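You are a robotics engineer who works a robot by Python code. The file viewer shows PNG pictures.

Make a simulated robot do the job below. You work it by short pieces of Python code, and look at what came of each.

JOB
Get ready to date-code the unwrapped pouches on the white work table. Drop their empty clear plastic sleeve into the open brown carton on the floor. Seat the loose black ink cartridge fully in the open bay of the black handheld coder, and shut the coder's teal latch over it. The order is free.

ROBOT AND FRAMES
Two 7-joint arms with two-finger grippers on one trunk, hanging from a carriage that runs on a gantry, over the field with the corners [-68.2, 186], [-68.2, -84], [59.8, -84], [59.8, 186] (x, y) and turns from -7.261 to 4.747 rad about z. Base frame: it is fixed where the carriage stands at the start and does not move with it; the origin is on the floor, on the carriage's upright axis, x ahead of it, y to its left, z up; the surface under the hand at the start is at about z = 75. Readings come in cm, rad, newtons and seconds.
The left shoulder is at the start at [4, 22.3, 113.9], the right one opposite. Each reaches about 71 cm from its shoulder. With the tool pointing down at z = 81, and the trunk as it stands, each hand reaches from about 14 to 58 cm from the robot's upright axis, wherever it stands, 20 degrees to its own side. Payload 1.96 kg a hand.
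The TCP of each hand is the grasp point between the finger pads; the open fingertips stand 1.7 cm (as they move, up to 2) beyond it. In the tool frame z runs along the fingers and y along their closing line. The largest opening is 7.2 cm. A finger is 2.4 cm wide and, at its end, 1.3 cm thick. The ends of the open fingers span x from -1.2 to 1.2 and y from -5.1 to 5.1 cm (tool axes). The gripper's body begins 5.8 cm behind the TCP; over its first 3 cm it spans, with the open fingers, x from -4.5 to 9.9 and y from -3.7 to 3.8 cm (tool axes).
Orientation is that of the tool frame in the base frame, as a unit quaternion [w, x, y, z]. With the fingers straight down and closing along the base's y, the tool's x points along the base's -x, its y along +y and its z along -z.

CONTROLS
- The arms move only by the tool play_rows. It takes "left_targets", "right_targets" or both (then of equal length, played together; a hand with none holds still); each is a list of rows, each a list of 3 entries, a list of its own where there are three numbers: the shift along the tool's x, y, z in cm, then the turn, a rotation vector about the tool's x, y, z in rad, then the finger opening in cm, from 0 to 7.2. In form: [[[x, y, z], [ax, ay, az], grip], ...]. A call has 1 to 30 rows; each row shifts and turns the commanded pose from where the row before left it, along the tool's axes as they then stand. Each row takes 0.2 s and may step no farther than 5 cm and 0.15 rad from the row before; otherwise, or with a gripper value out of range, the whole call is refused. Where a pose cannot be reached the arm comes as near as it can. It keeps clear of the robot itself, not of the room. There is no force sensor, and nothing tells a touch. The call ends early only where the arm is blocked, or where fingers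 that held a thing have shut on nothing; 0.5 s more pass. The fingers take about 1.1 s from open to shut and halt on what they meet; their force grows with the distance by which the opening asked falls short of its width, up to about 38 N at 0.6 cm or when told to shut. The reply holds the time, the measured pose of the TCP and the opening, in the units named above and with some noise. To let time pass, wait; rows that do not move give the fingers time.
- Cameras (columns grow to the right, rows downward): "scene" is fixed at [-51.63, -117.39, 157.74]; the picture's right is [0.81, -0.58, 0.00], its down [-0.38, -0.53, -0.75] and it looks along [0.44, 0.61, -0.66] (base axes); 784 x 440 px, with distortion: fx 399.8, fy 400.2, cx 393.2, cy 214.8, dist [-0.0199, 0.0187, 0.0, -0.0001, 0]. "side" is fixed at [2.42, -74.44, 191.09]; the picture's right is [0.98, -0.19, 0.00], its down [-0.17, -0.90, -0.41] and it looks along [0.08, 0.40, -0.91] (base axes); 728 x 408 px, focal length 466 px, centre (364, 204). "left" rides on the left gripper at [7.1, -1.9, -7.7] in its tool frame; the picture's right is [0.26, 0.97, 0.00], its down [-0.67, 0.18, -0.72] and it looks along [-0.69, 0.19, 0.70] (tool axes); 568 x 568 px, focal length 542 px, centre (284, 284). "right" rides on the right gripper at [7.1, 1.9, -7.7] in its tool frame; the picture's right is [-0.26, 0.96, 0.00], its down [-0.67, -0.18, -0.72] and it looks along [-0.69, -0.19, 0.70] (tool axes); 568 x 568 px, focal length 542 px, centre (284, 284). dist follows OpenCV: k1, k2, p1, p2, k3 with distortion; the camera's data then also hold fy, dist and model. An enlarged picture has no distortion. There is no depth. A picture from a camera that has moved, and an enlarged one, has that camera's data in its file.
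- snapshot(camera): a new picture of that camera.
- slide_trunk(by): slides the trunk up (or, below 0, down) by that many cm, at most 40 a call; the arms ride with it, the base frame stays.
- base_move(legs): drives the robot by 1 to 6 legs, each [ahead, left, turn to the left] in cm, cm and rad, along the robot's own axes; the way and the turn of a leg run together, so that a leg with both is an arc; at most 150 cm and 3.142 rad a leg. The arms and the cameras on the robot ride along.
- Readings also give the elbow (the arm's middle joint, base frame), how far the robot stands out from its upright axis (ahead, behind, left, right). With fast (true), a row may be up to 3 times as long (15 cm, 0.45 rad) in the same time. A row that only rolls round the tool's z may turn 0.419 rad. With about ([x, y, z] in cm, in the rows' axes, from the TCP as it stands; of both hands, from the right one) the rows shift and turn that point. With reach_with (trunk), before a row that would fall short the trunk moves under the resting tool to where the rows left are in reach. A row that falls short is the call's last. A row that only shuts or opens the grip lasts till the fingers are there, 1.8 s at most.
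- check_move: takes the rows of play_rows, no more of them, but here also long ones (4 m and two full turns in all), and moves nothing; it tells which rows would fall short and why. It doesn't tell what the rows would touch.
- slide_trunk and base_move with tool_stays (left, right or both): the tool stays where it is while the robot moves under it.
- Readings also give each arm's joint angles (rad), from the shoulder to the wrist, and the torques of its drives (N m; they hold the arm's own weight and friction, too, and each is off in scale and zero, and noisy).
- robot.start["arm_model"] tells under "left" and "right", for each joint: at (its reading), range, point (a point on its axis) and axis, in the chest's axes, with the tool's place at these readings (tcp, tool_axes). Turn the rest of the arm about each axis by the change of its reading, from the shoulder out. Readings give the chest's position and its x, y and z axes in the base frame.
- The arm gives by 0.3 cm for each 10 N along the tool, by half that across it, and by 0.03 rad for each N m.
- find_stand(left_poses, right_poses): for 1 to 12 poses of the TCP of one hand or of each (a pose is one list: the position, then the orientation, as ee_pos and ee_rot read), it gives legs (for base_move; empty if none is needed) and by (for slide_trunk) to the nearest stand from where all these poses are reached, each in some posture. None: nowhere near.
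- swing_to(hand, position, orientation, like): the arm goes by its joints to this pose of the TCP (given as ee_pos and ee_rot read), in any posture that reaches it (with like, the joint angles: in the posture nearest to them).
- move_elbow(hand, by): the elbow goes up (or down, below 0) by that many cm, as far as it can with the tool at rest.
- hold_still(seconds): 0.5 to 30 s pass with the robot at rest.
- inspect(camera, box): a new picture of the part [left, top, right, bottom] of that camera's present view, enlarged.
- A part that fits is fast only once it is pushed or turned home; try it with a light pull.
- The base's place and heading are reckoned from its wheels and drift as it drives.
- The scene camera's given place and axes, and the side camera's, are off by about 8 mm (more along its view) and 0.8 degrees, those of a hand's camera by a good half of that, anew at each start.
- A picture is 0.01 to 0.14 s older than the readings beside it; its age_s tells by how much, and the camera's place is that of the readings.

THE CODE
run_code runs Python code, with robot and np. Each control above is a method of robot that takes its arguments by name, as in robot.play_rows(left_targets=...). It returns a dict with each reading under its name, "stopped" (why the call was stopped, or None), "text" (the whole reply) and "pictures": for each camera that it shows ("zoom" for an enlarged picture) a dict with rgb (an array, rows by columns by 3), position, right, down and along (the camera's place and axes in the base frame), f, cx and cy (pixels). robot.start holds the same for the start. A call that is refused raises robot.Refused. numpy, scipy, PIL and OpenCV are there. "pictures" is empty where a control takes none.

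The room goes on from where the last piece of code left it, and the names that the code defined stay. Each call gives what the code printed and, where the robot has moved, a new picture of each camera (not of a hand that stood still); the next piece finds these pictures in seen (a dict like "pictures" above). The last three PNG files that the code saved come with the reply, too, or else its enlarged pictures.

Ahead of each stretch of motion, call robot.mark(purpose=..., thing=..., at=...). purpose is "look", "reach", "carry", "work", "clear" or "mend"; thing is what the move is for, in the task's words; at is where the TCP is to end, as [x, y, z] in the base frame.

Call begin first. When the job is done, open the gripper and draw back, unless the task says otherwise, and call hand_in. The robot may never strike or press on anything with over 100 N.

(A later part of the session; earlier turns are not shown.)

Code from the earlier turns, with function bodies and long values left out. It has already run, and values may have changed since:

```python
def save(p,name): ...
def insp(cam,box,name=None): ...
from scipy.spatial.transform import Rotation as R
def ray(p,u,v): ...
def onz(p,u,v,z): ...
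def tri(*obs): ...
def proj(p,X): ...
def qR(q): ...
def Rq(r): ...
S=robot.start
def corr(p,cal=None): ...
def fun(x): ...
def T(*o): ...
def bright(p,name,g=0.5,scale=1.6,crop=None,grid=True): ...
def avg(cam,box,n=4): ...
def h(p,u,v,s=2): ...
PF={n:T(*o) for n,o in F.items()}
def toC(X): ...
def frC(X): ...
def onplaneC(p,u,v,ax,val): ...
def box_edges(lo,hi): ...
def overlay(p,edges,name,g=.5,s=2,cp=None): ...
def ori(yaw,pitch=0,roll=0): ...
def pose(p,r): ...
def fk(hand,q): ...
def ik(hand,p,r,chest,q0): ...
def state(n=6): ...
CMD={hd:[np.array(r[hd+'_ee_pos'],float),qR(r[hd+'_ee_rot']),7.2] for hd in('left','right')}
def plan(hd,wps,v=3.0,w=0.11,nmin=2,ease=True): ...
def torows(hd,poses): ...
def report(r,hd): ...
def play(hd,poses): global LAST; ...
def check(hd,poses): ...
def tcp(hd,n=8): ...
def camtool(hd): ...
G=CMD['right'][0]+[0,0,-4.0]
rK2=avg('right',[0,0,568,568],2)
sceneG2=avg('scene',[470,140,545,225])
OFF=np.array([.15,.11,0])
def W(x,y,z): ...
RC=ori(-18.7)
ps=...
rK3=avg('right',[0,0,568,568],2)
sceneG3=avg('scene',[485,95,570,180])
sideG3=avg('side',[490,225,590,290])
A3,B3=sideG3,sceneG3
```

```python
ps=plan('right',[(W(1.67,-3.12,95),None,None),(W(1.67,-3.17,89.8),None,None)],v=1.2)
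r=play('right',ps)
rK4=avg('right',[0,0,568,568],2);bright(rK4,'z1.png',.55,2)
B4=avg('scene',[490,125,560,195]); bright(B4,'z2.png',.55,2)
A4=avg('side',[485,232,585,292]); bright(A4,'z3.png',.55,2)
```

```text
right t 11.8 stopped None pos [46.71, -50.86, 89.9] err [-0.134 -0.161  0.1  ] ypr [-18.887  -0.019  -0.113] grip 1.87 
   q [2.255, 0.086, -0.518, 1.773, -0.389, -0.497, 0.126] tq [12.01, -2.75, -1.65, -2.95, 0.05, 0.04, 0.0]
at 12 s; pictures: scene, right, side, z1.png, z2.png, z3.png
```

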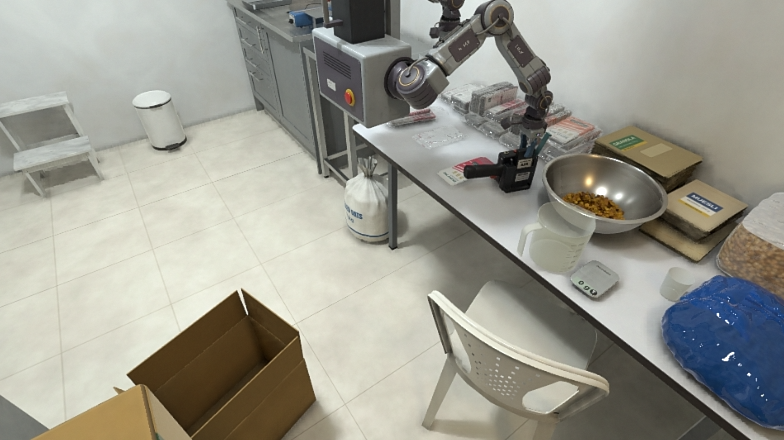

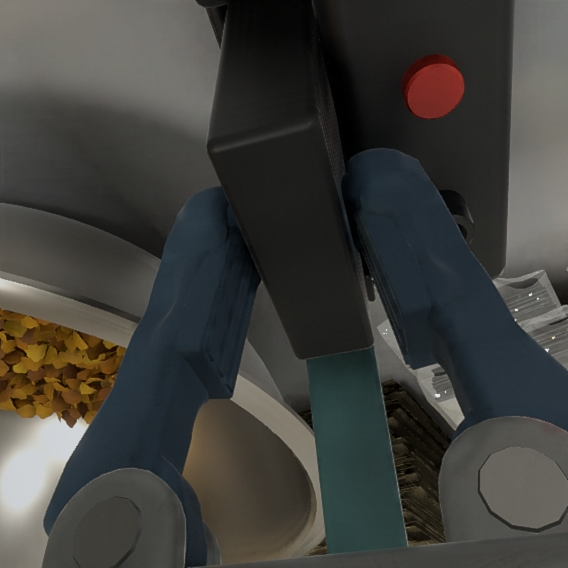

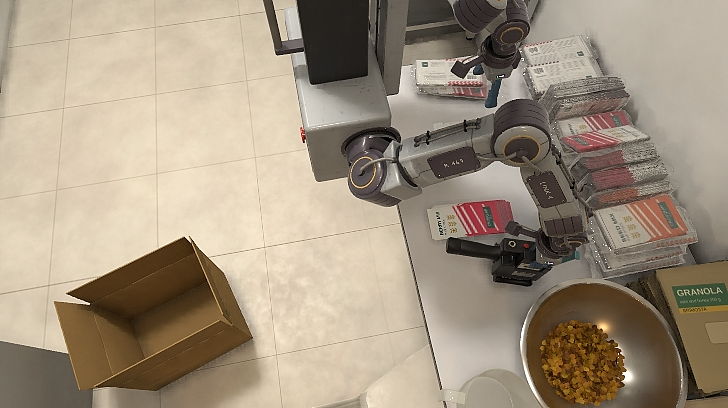

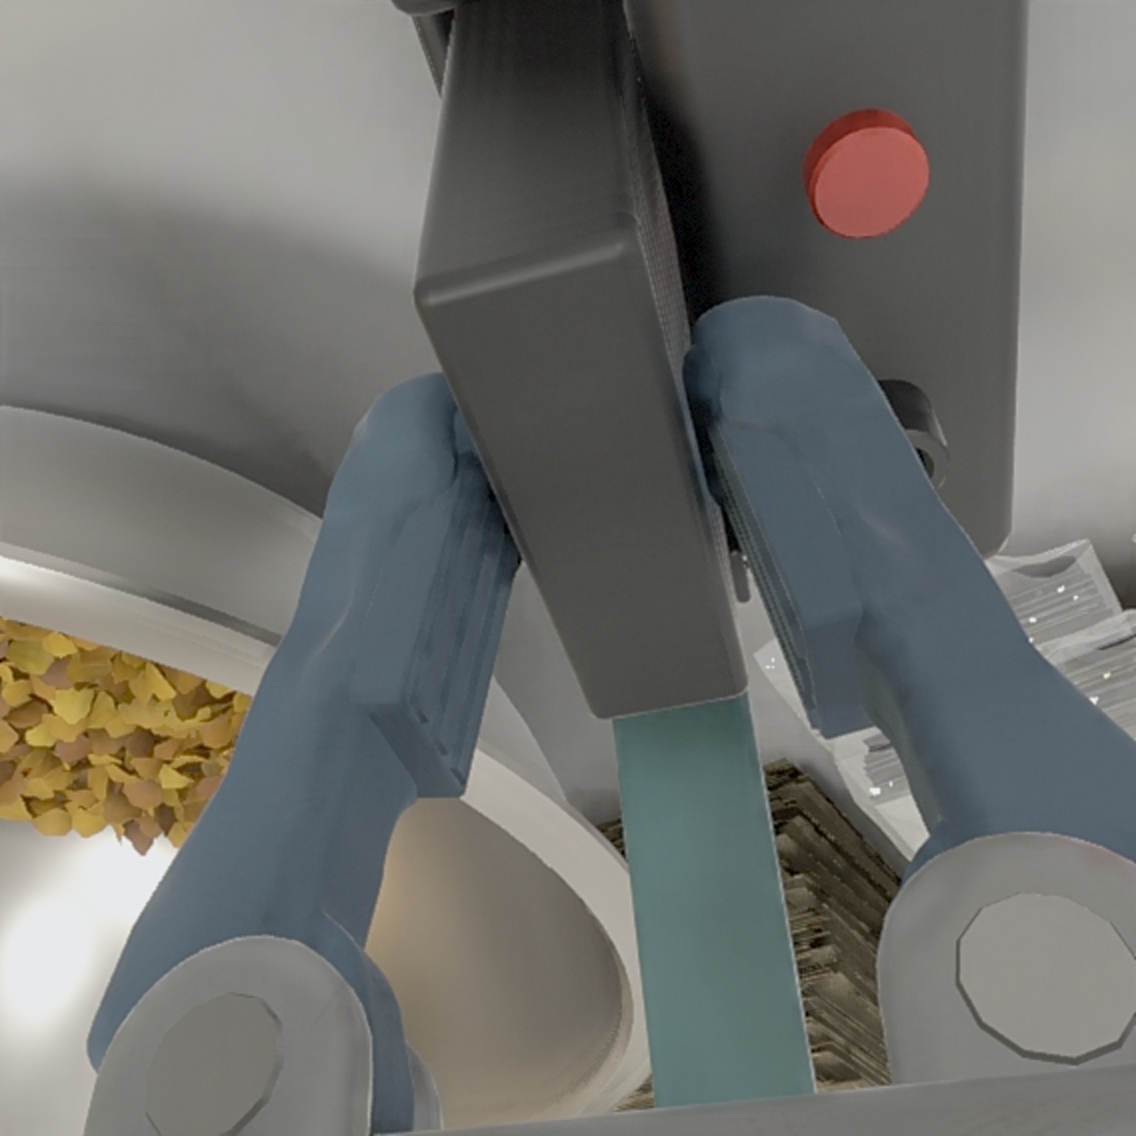

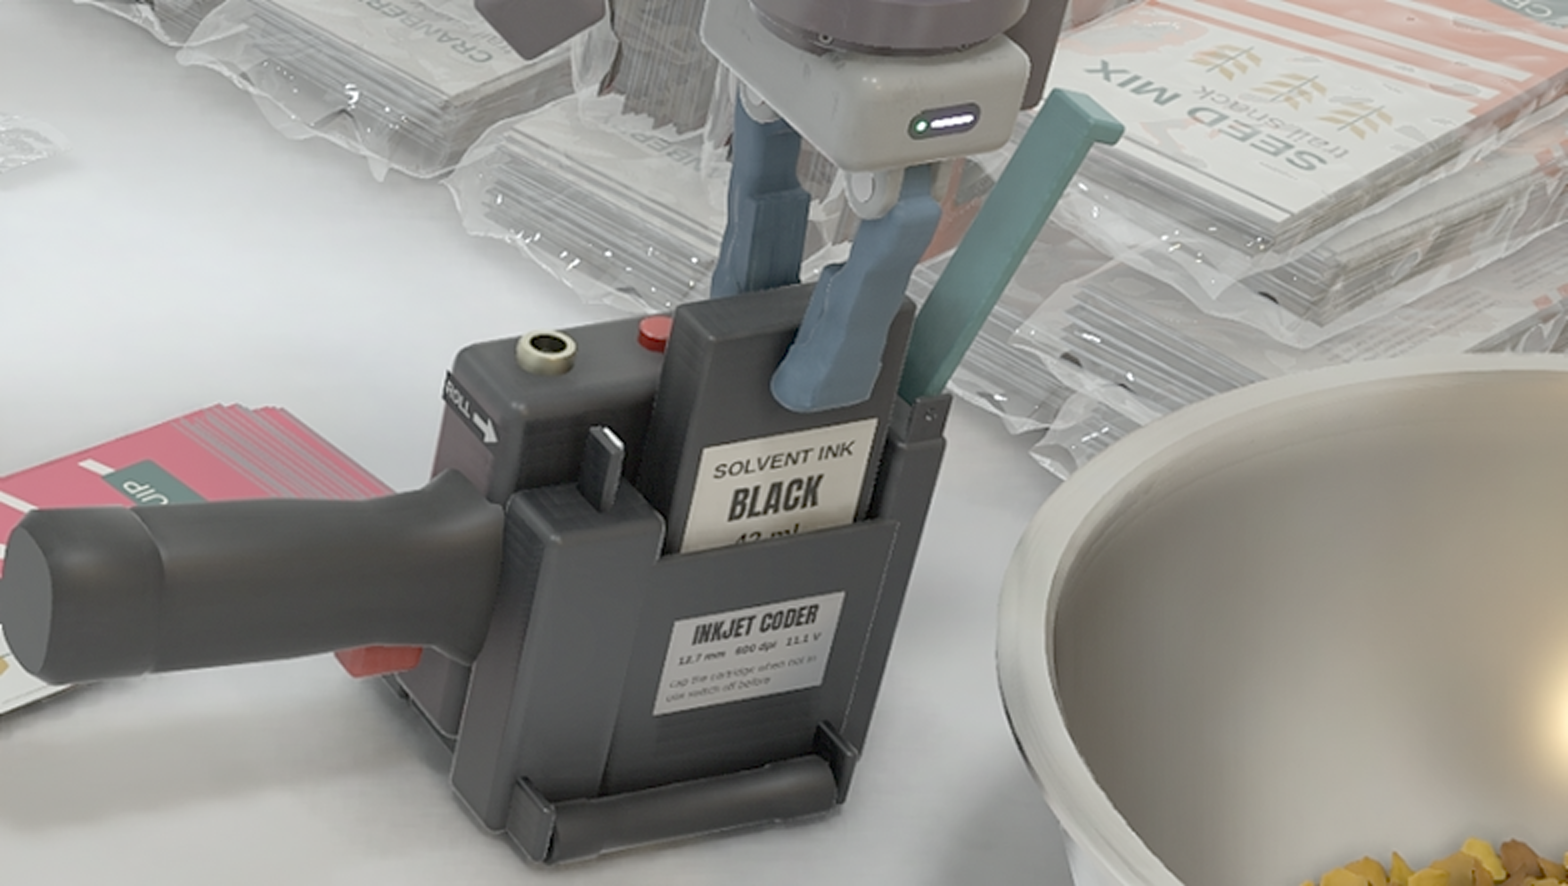

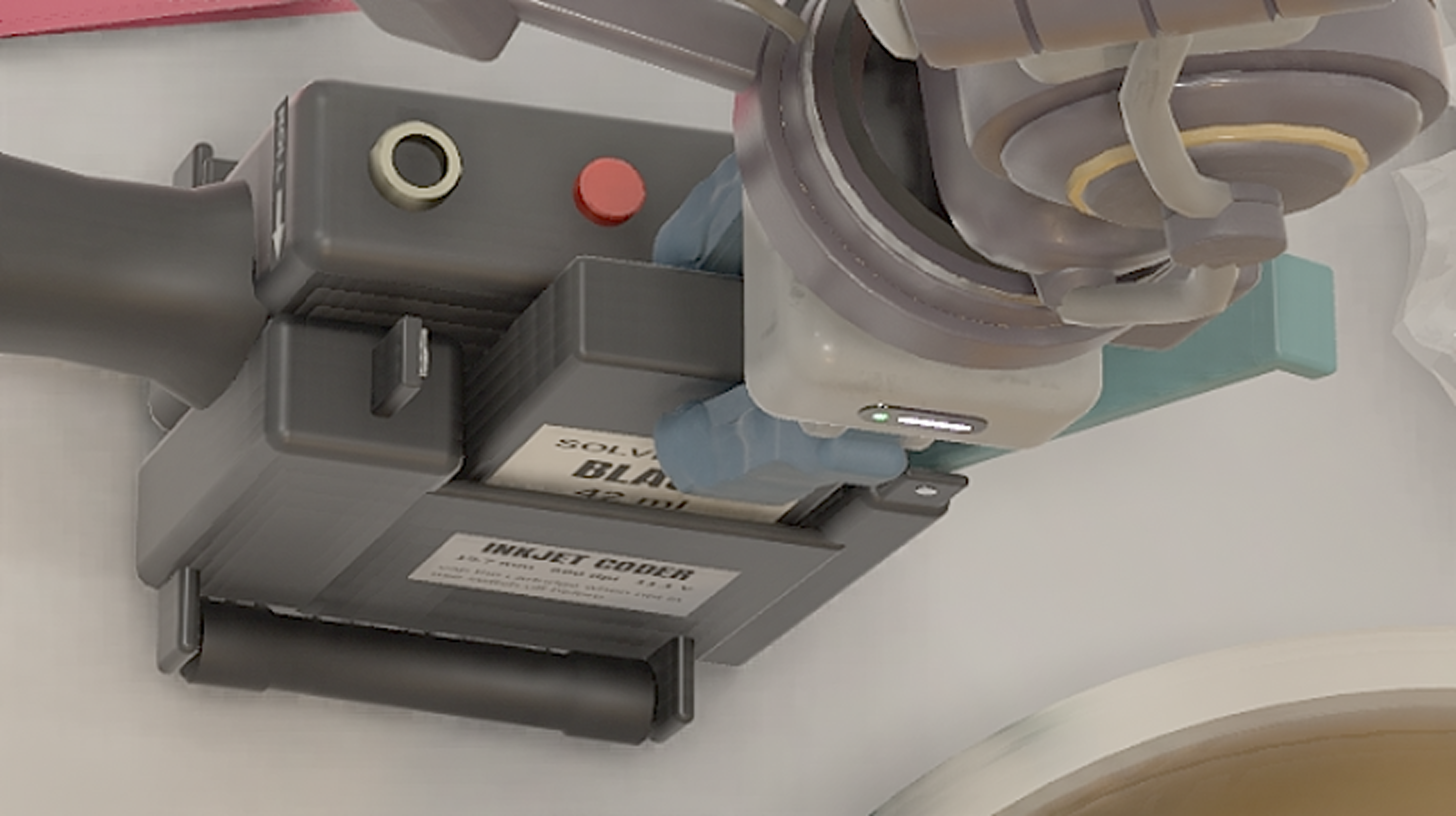

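```python
p,rr,_=CMD['right']
robot.mark(purpose='carry',thing='black ink cartridge',at=[float(t) for t in p])
r=play('right',[(p,rr,2.5)])
rK5=avg('right',[0,0,568,568],2);bright(rK5,'z1.png',.55,2)
B5=avg('scene',[490,125,560,195]); bright(B5,'z2.png',.55,2)
A5=avg('side',[485,232,585,292]); bright(A5,'z3.png',.55,2)
```

```text
right t 12.4 stopped None pos [46.71, -50.87, 89.9] err [-0.134 -0.171  0.1  ] ypr [-18.887  -0.019  -0.113] grip 2.49 
   q [2.255, 0.086, -0.518, 1.775, -0.389, -0.496, 0.126] tq [12.12, -2.89, -1.71, -2.68, -0.02, -0.09, 0.01]
at 13 s; pictures: scene, right, side, z1.png, z2.png, z3.png
```

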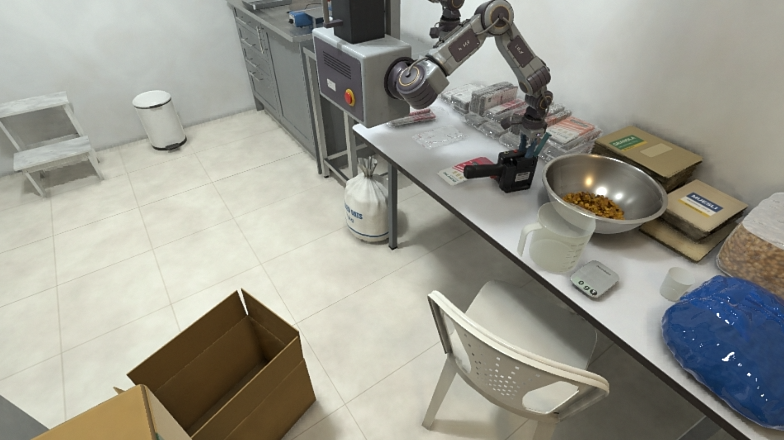

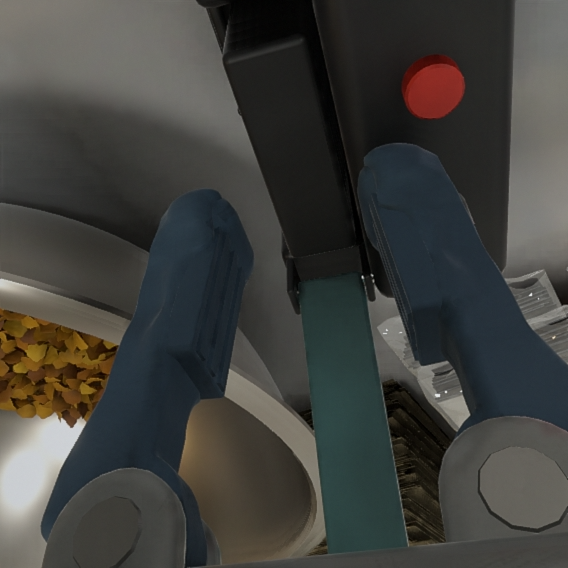

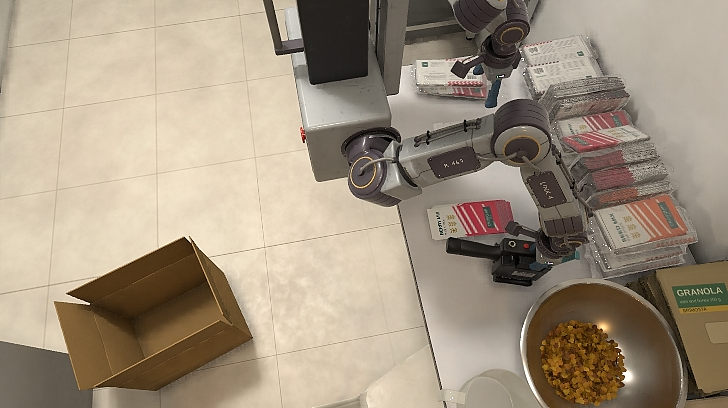

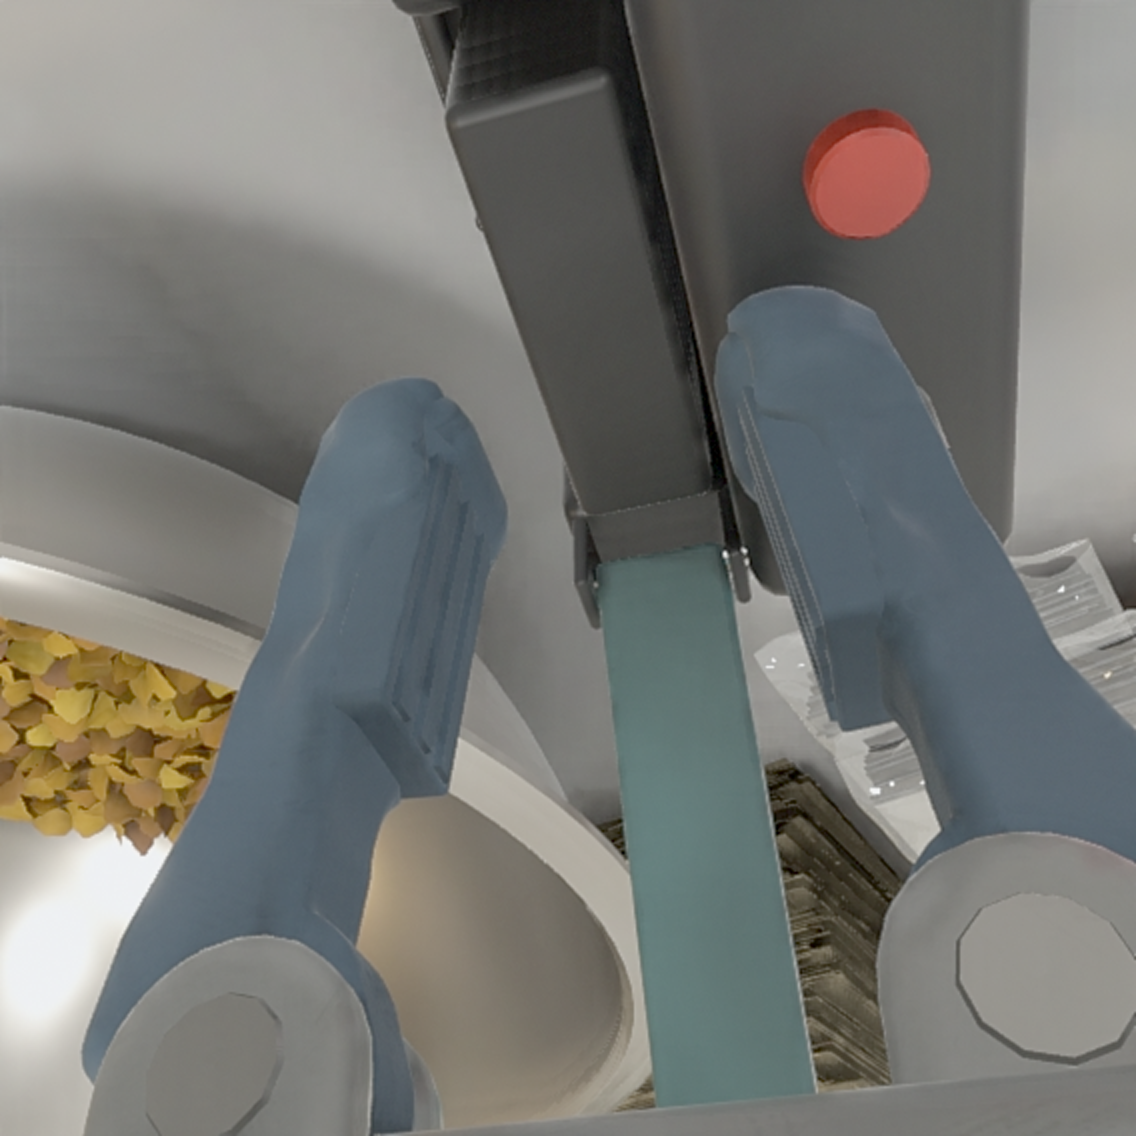

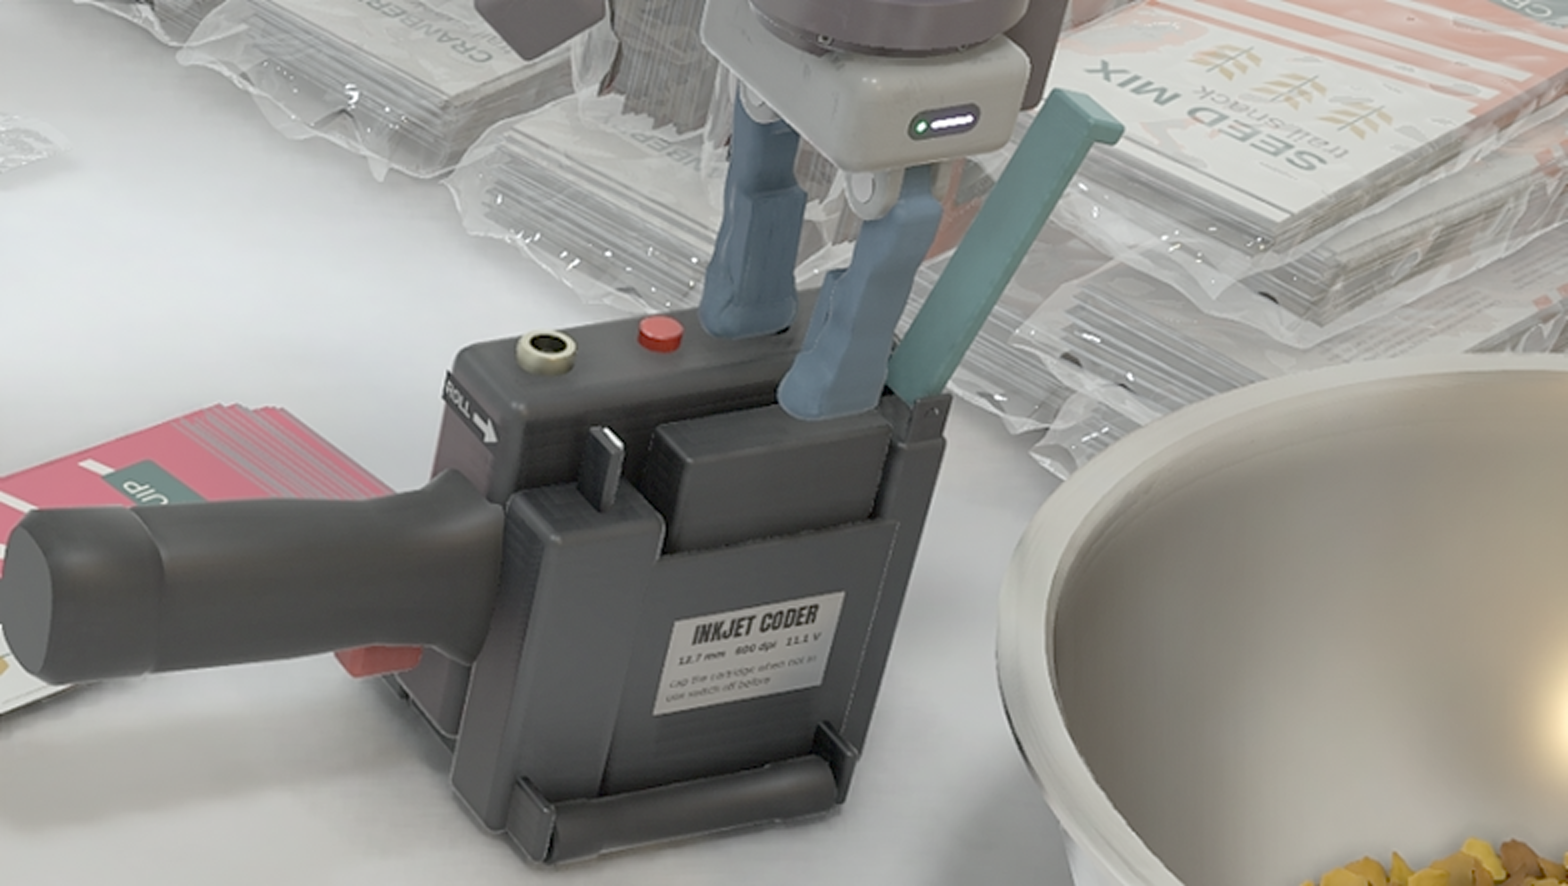

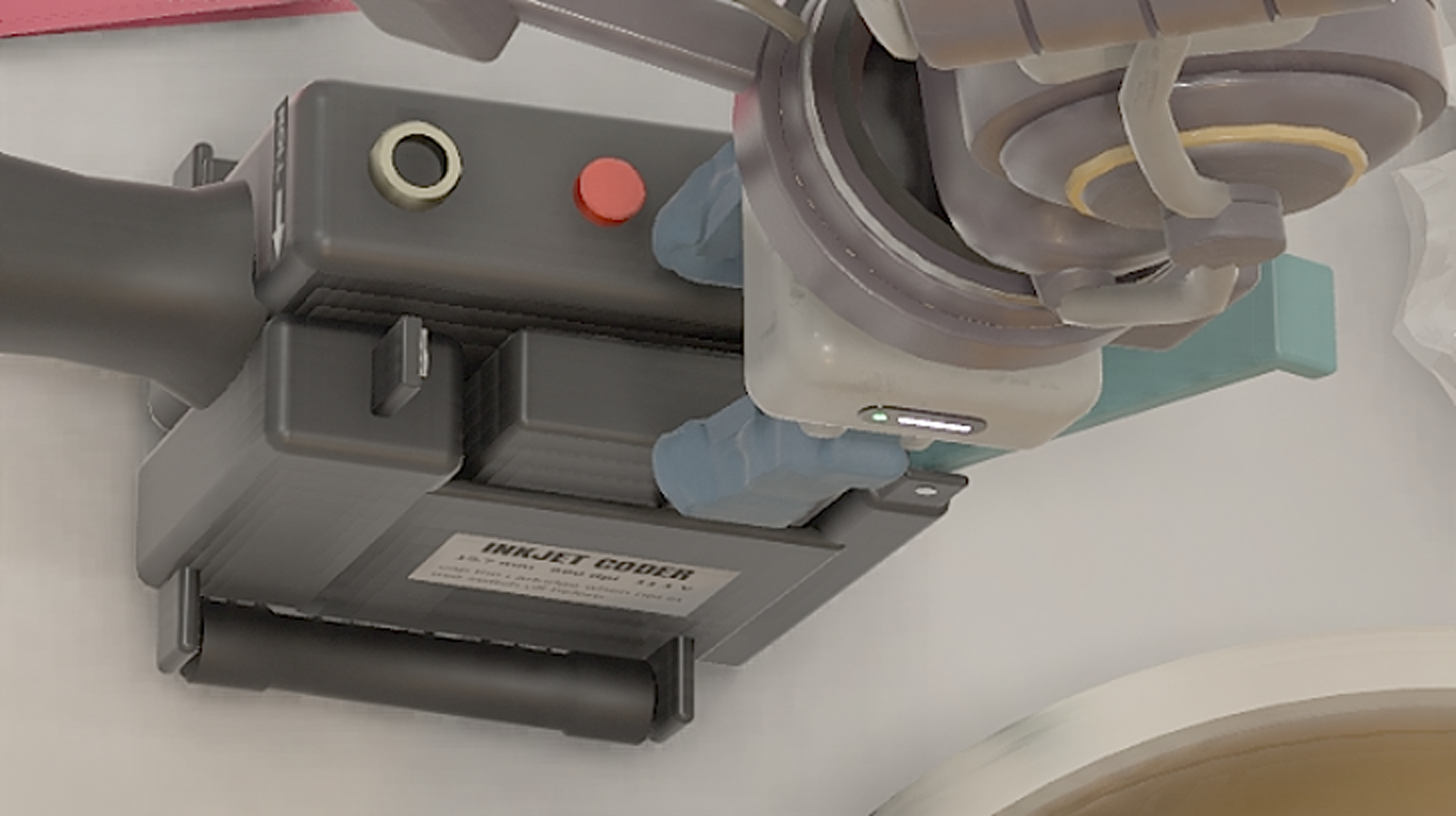

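```python
for n,a,b in[('held',h(A4,581,355),h(B4,712,338)),('held2',h(A4,581,257),h(B4,678,305)),('now',h(A5,522,424),h(B5,688,461)),('now2',h(A5,523,329),h(B5,657,428)),('led',h(A5,880,416),h(B5,921,126))]:
    X,e=T(a,b);print(n,toC(X),e)
print(onplaneC(*h(A5,700,282),2,87.8),onplaneC(*h(A5,690,516),2,88.0),onplaneC(*h(A5,690,425),2,88.0))
```

```text
held [-1.215 -3.866 89.781] [0.005 0.005]
held2 [-1.195 -2.135 89.728] [0.005 0.005]
now [-1.1   -3.946 86.142] [0.026 0.026]
now2 [-1.049 -2.23  86.076] [0.005 0.005]
led [ 1.103 -6.755 96.978] [0.004 0.004]
[ 1.403 -1.584 87.8  ] [ 1.153 -5.806 88.   ] [ 1.159 -4.217 88.   ]
at 13 s; pictures: none, as the robot has not moved
```

```python
PR=W(1.75,-3.85,87.55)
robot.mark(purpose='work',thing='black ink cartridge',at=[float(t) for t in PR])
ps=[(W(1.7,-3.4,89.7),RC,0),(W(1.73,-3.7,89.45),RC,0),(W(1.75,-3.85,89.1),RC,0),(W(1.75,-3.85,88.7),RC,0),(W(1.75,-3.85,88.3),RC,0),(W(1.75,-3.85,88.0),RC,0),(W(1.75,-3.85,87.75),RC,0),(PR,RC,0)]
r0=r
r=play('right',ps)
def jac(hd,q):
    a,M,_=fk(hd,q);J=[]
    for i in range(7):
        q2=np.array(q,float);q2[i]+=1e-4;J.append((fk(hd,q2)[0]-a)/1e-4/100)
    return np.array(J)
def force(hd,r,r0):
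    return np.linalg.lstsq(jac(hd,r[hd+'_joint angles']),np.array(r[hd+'_joint torques'])-np.array(r0[hd+'_joint torques']),rcond=None)[0]
print('F',force('right',r,r0))
rK6=avg('right',[0,0,568,568],2);bright(rK6,'z1.png',.55,2)
B6=avg('scene',[490,125,560,195]); bright(B6,'z2.png',.55,2)
A6=avg('side',[485,232,585,292]); bright(A6,'z3.png',.55,2)
```

```text
right t 14.4 stopped None pos [46.55, -51.42, 87.85] err [-0.152 -0.052  0.3  ] ypr [-18.887  -0.019  -0.113] grip 0.01 
   q [2.197, 0.113, -0.511, 1.749, -0.386, -0.459, 0.113] tq [8.96, -1.9, -1.1, -2.5, 0.08, 0.32, 0.06]
F [  3.093  -1.682 -11.584]
at 14 s; pictures: scene, right, side, z1.png, z2.png, z3.png
```

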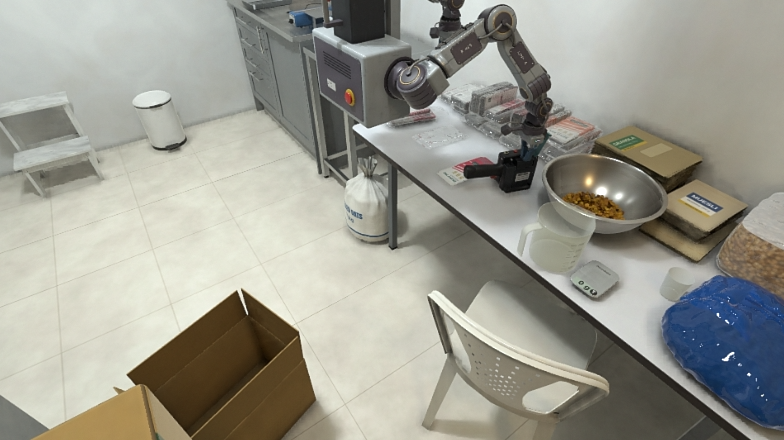

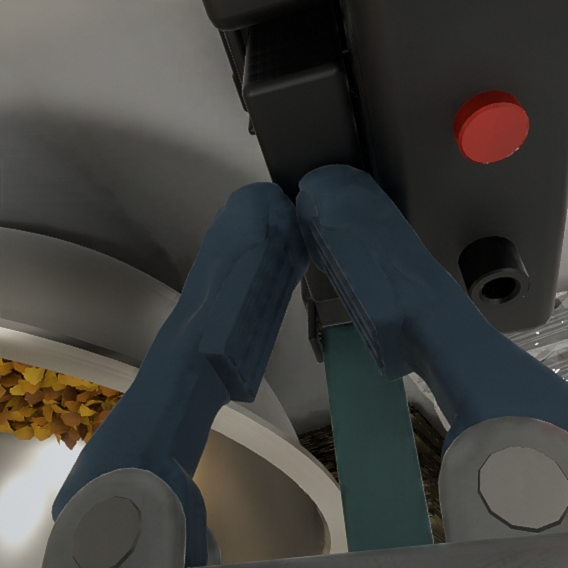

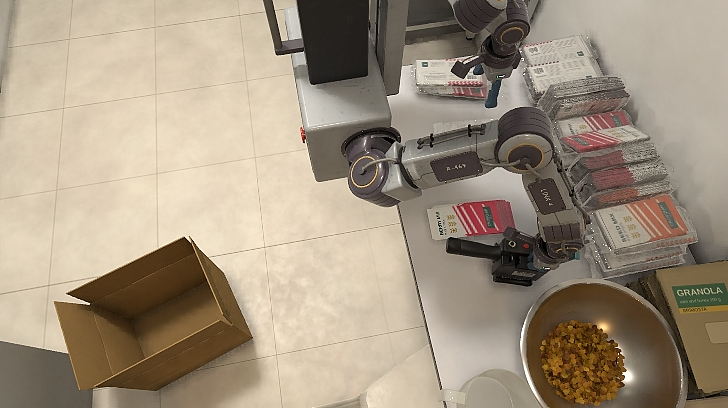

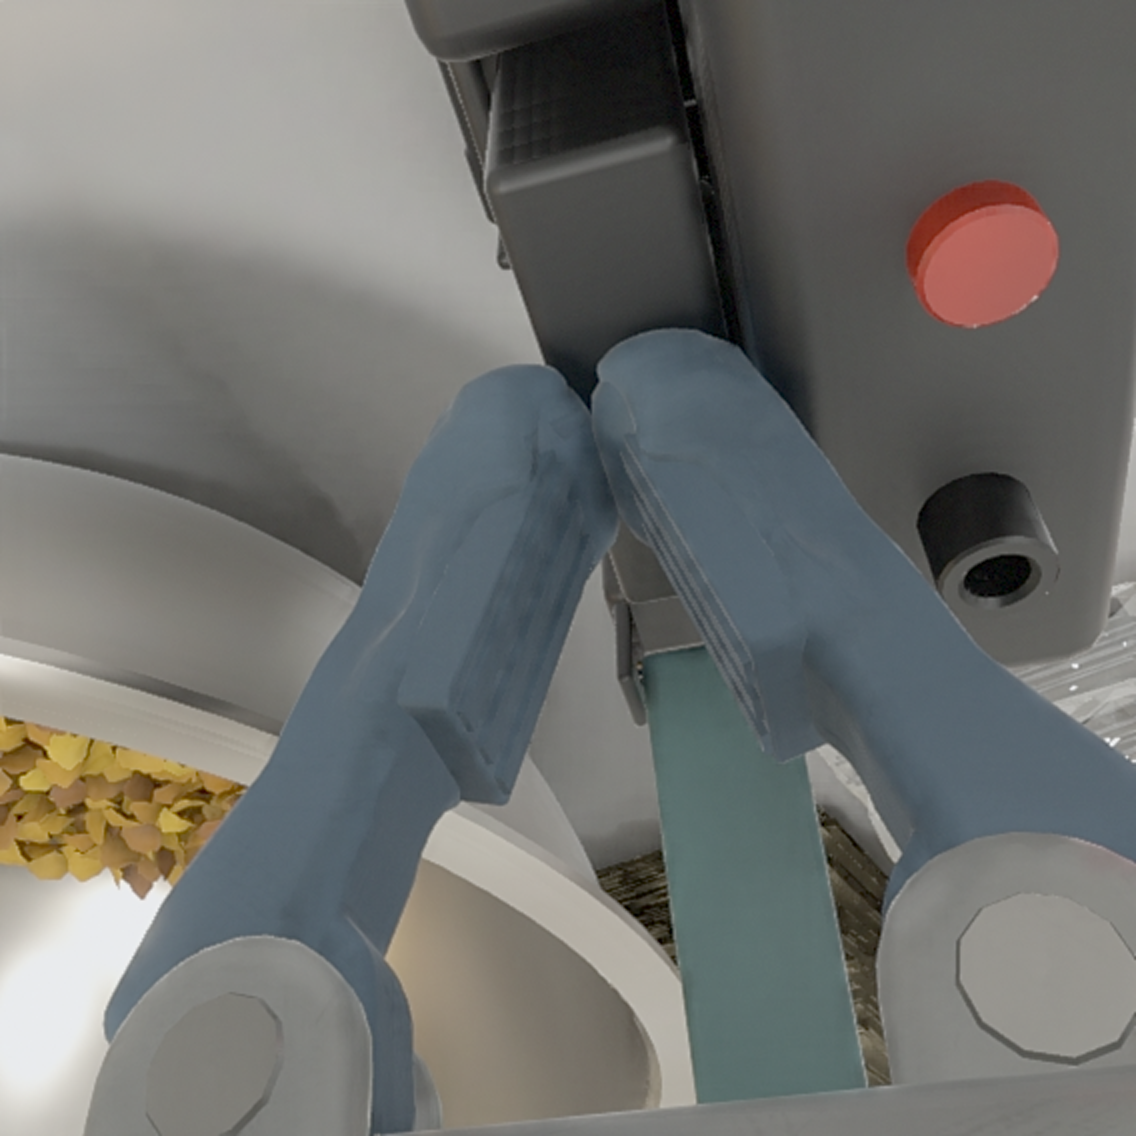

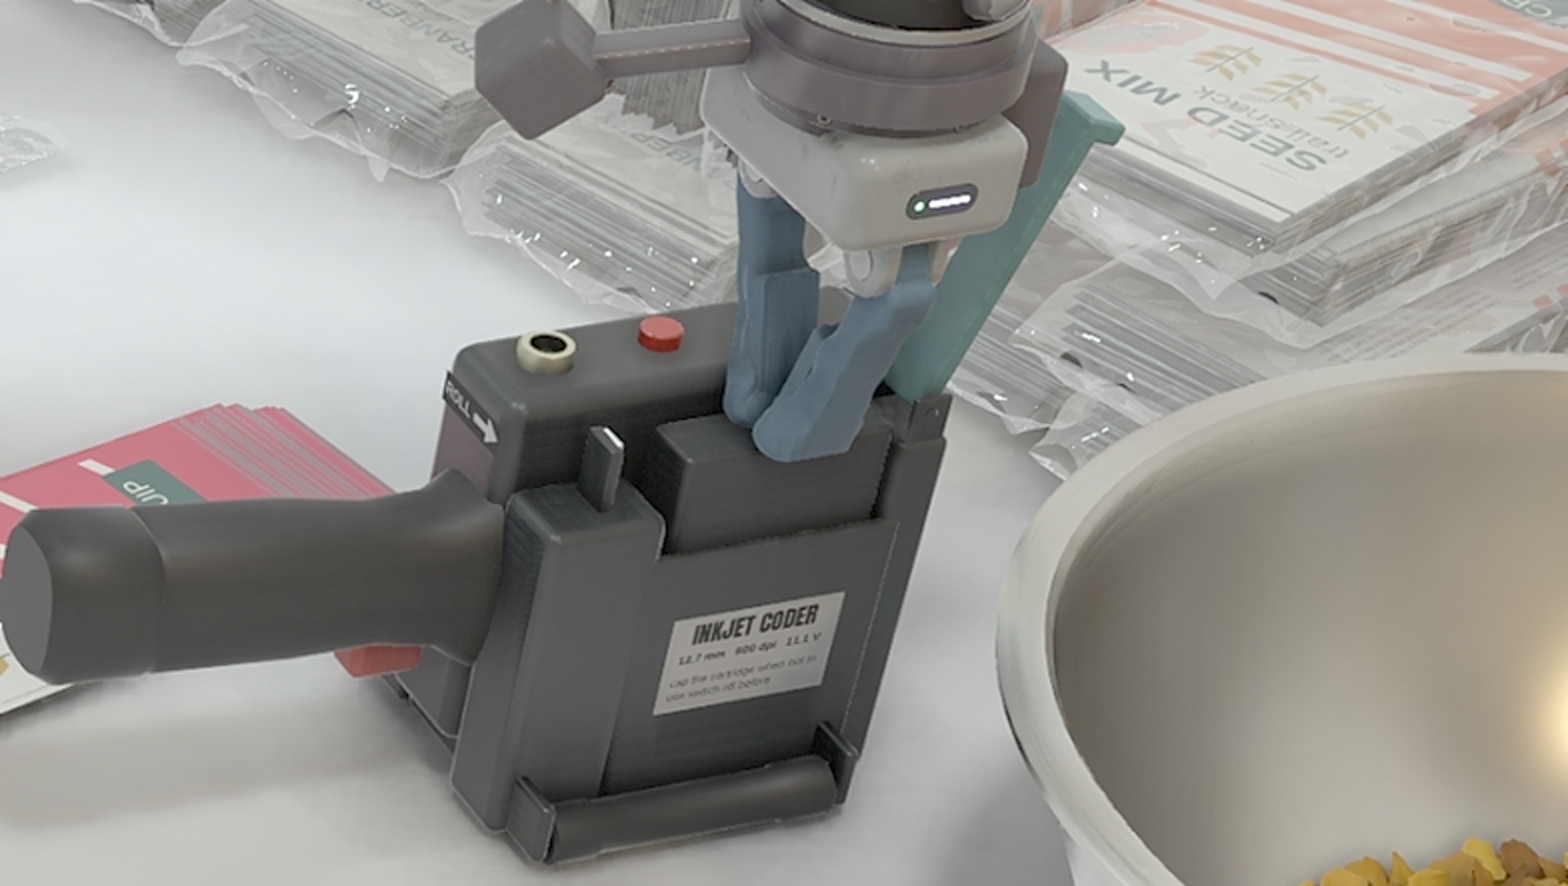

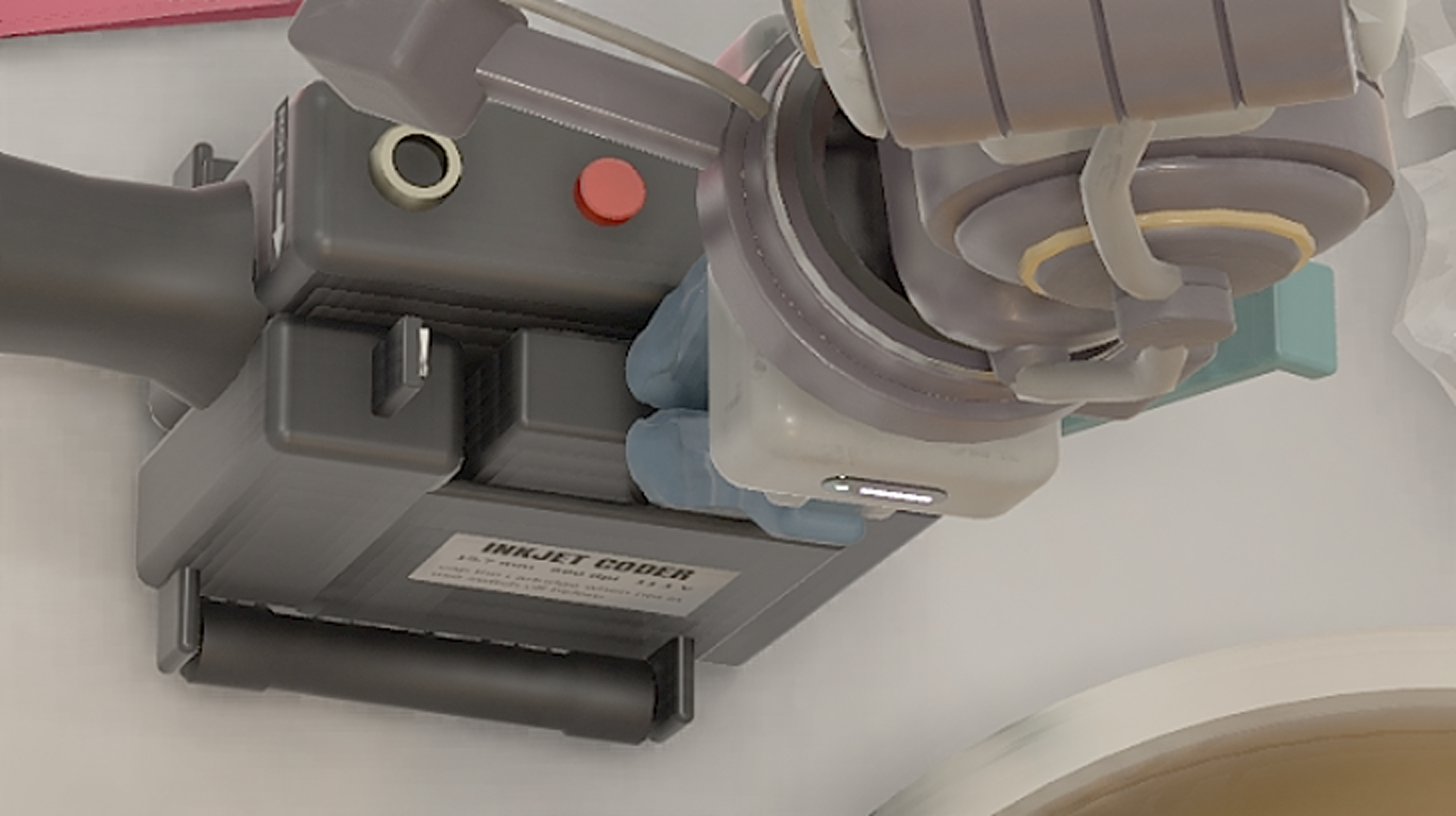

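```python
PR=W(1.75,-3.85,87.1)
robot.mark(purpose='work',thing='black ink cartridge',at=[float(t) for t in PR])
r=play('right',[(W(1.75,-3.85,87.3),RC,0),(PR,RC,0)])
print('F',force('right',r,r0))
rK7=avg('right',[0,0,568,568],2);bright(rK7,'z1.png',.55,2)
B7=avg('scene',[490,125,560,195]); bright(B7,'z2.png',.55,2)
A7=avg('side',[485,232,585,292]); bright(A7,'z3.png',.55,2)
```

```text
right t 15.0 stopped None pos [46.69, -51.41, 87.95] err [-0.012 -0.042  0.85 ] ypr [-18.887   0.113  -0.019] grip 0.01 
   q [2.196, 0.117, -0.51, 1.744, -0.387, -0.464, 0.113] tq [5.83, -0.99, -0.5, -2.47, 0.21, 1.18, -0.03]
F [  7.213  -3.693 -23.943]
at 15 s; pictures: scene, side, z1.png, z2.png, z3.png
```

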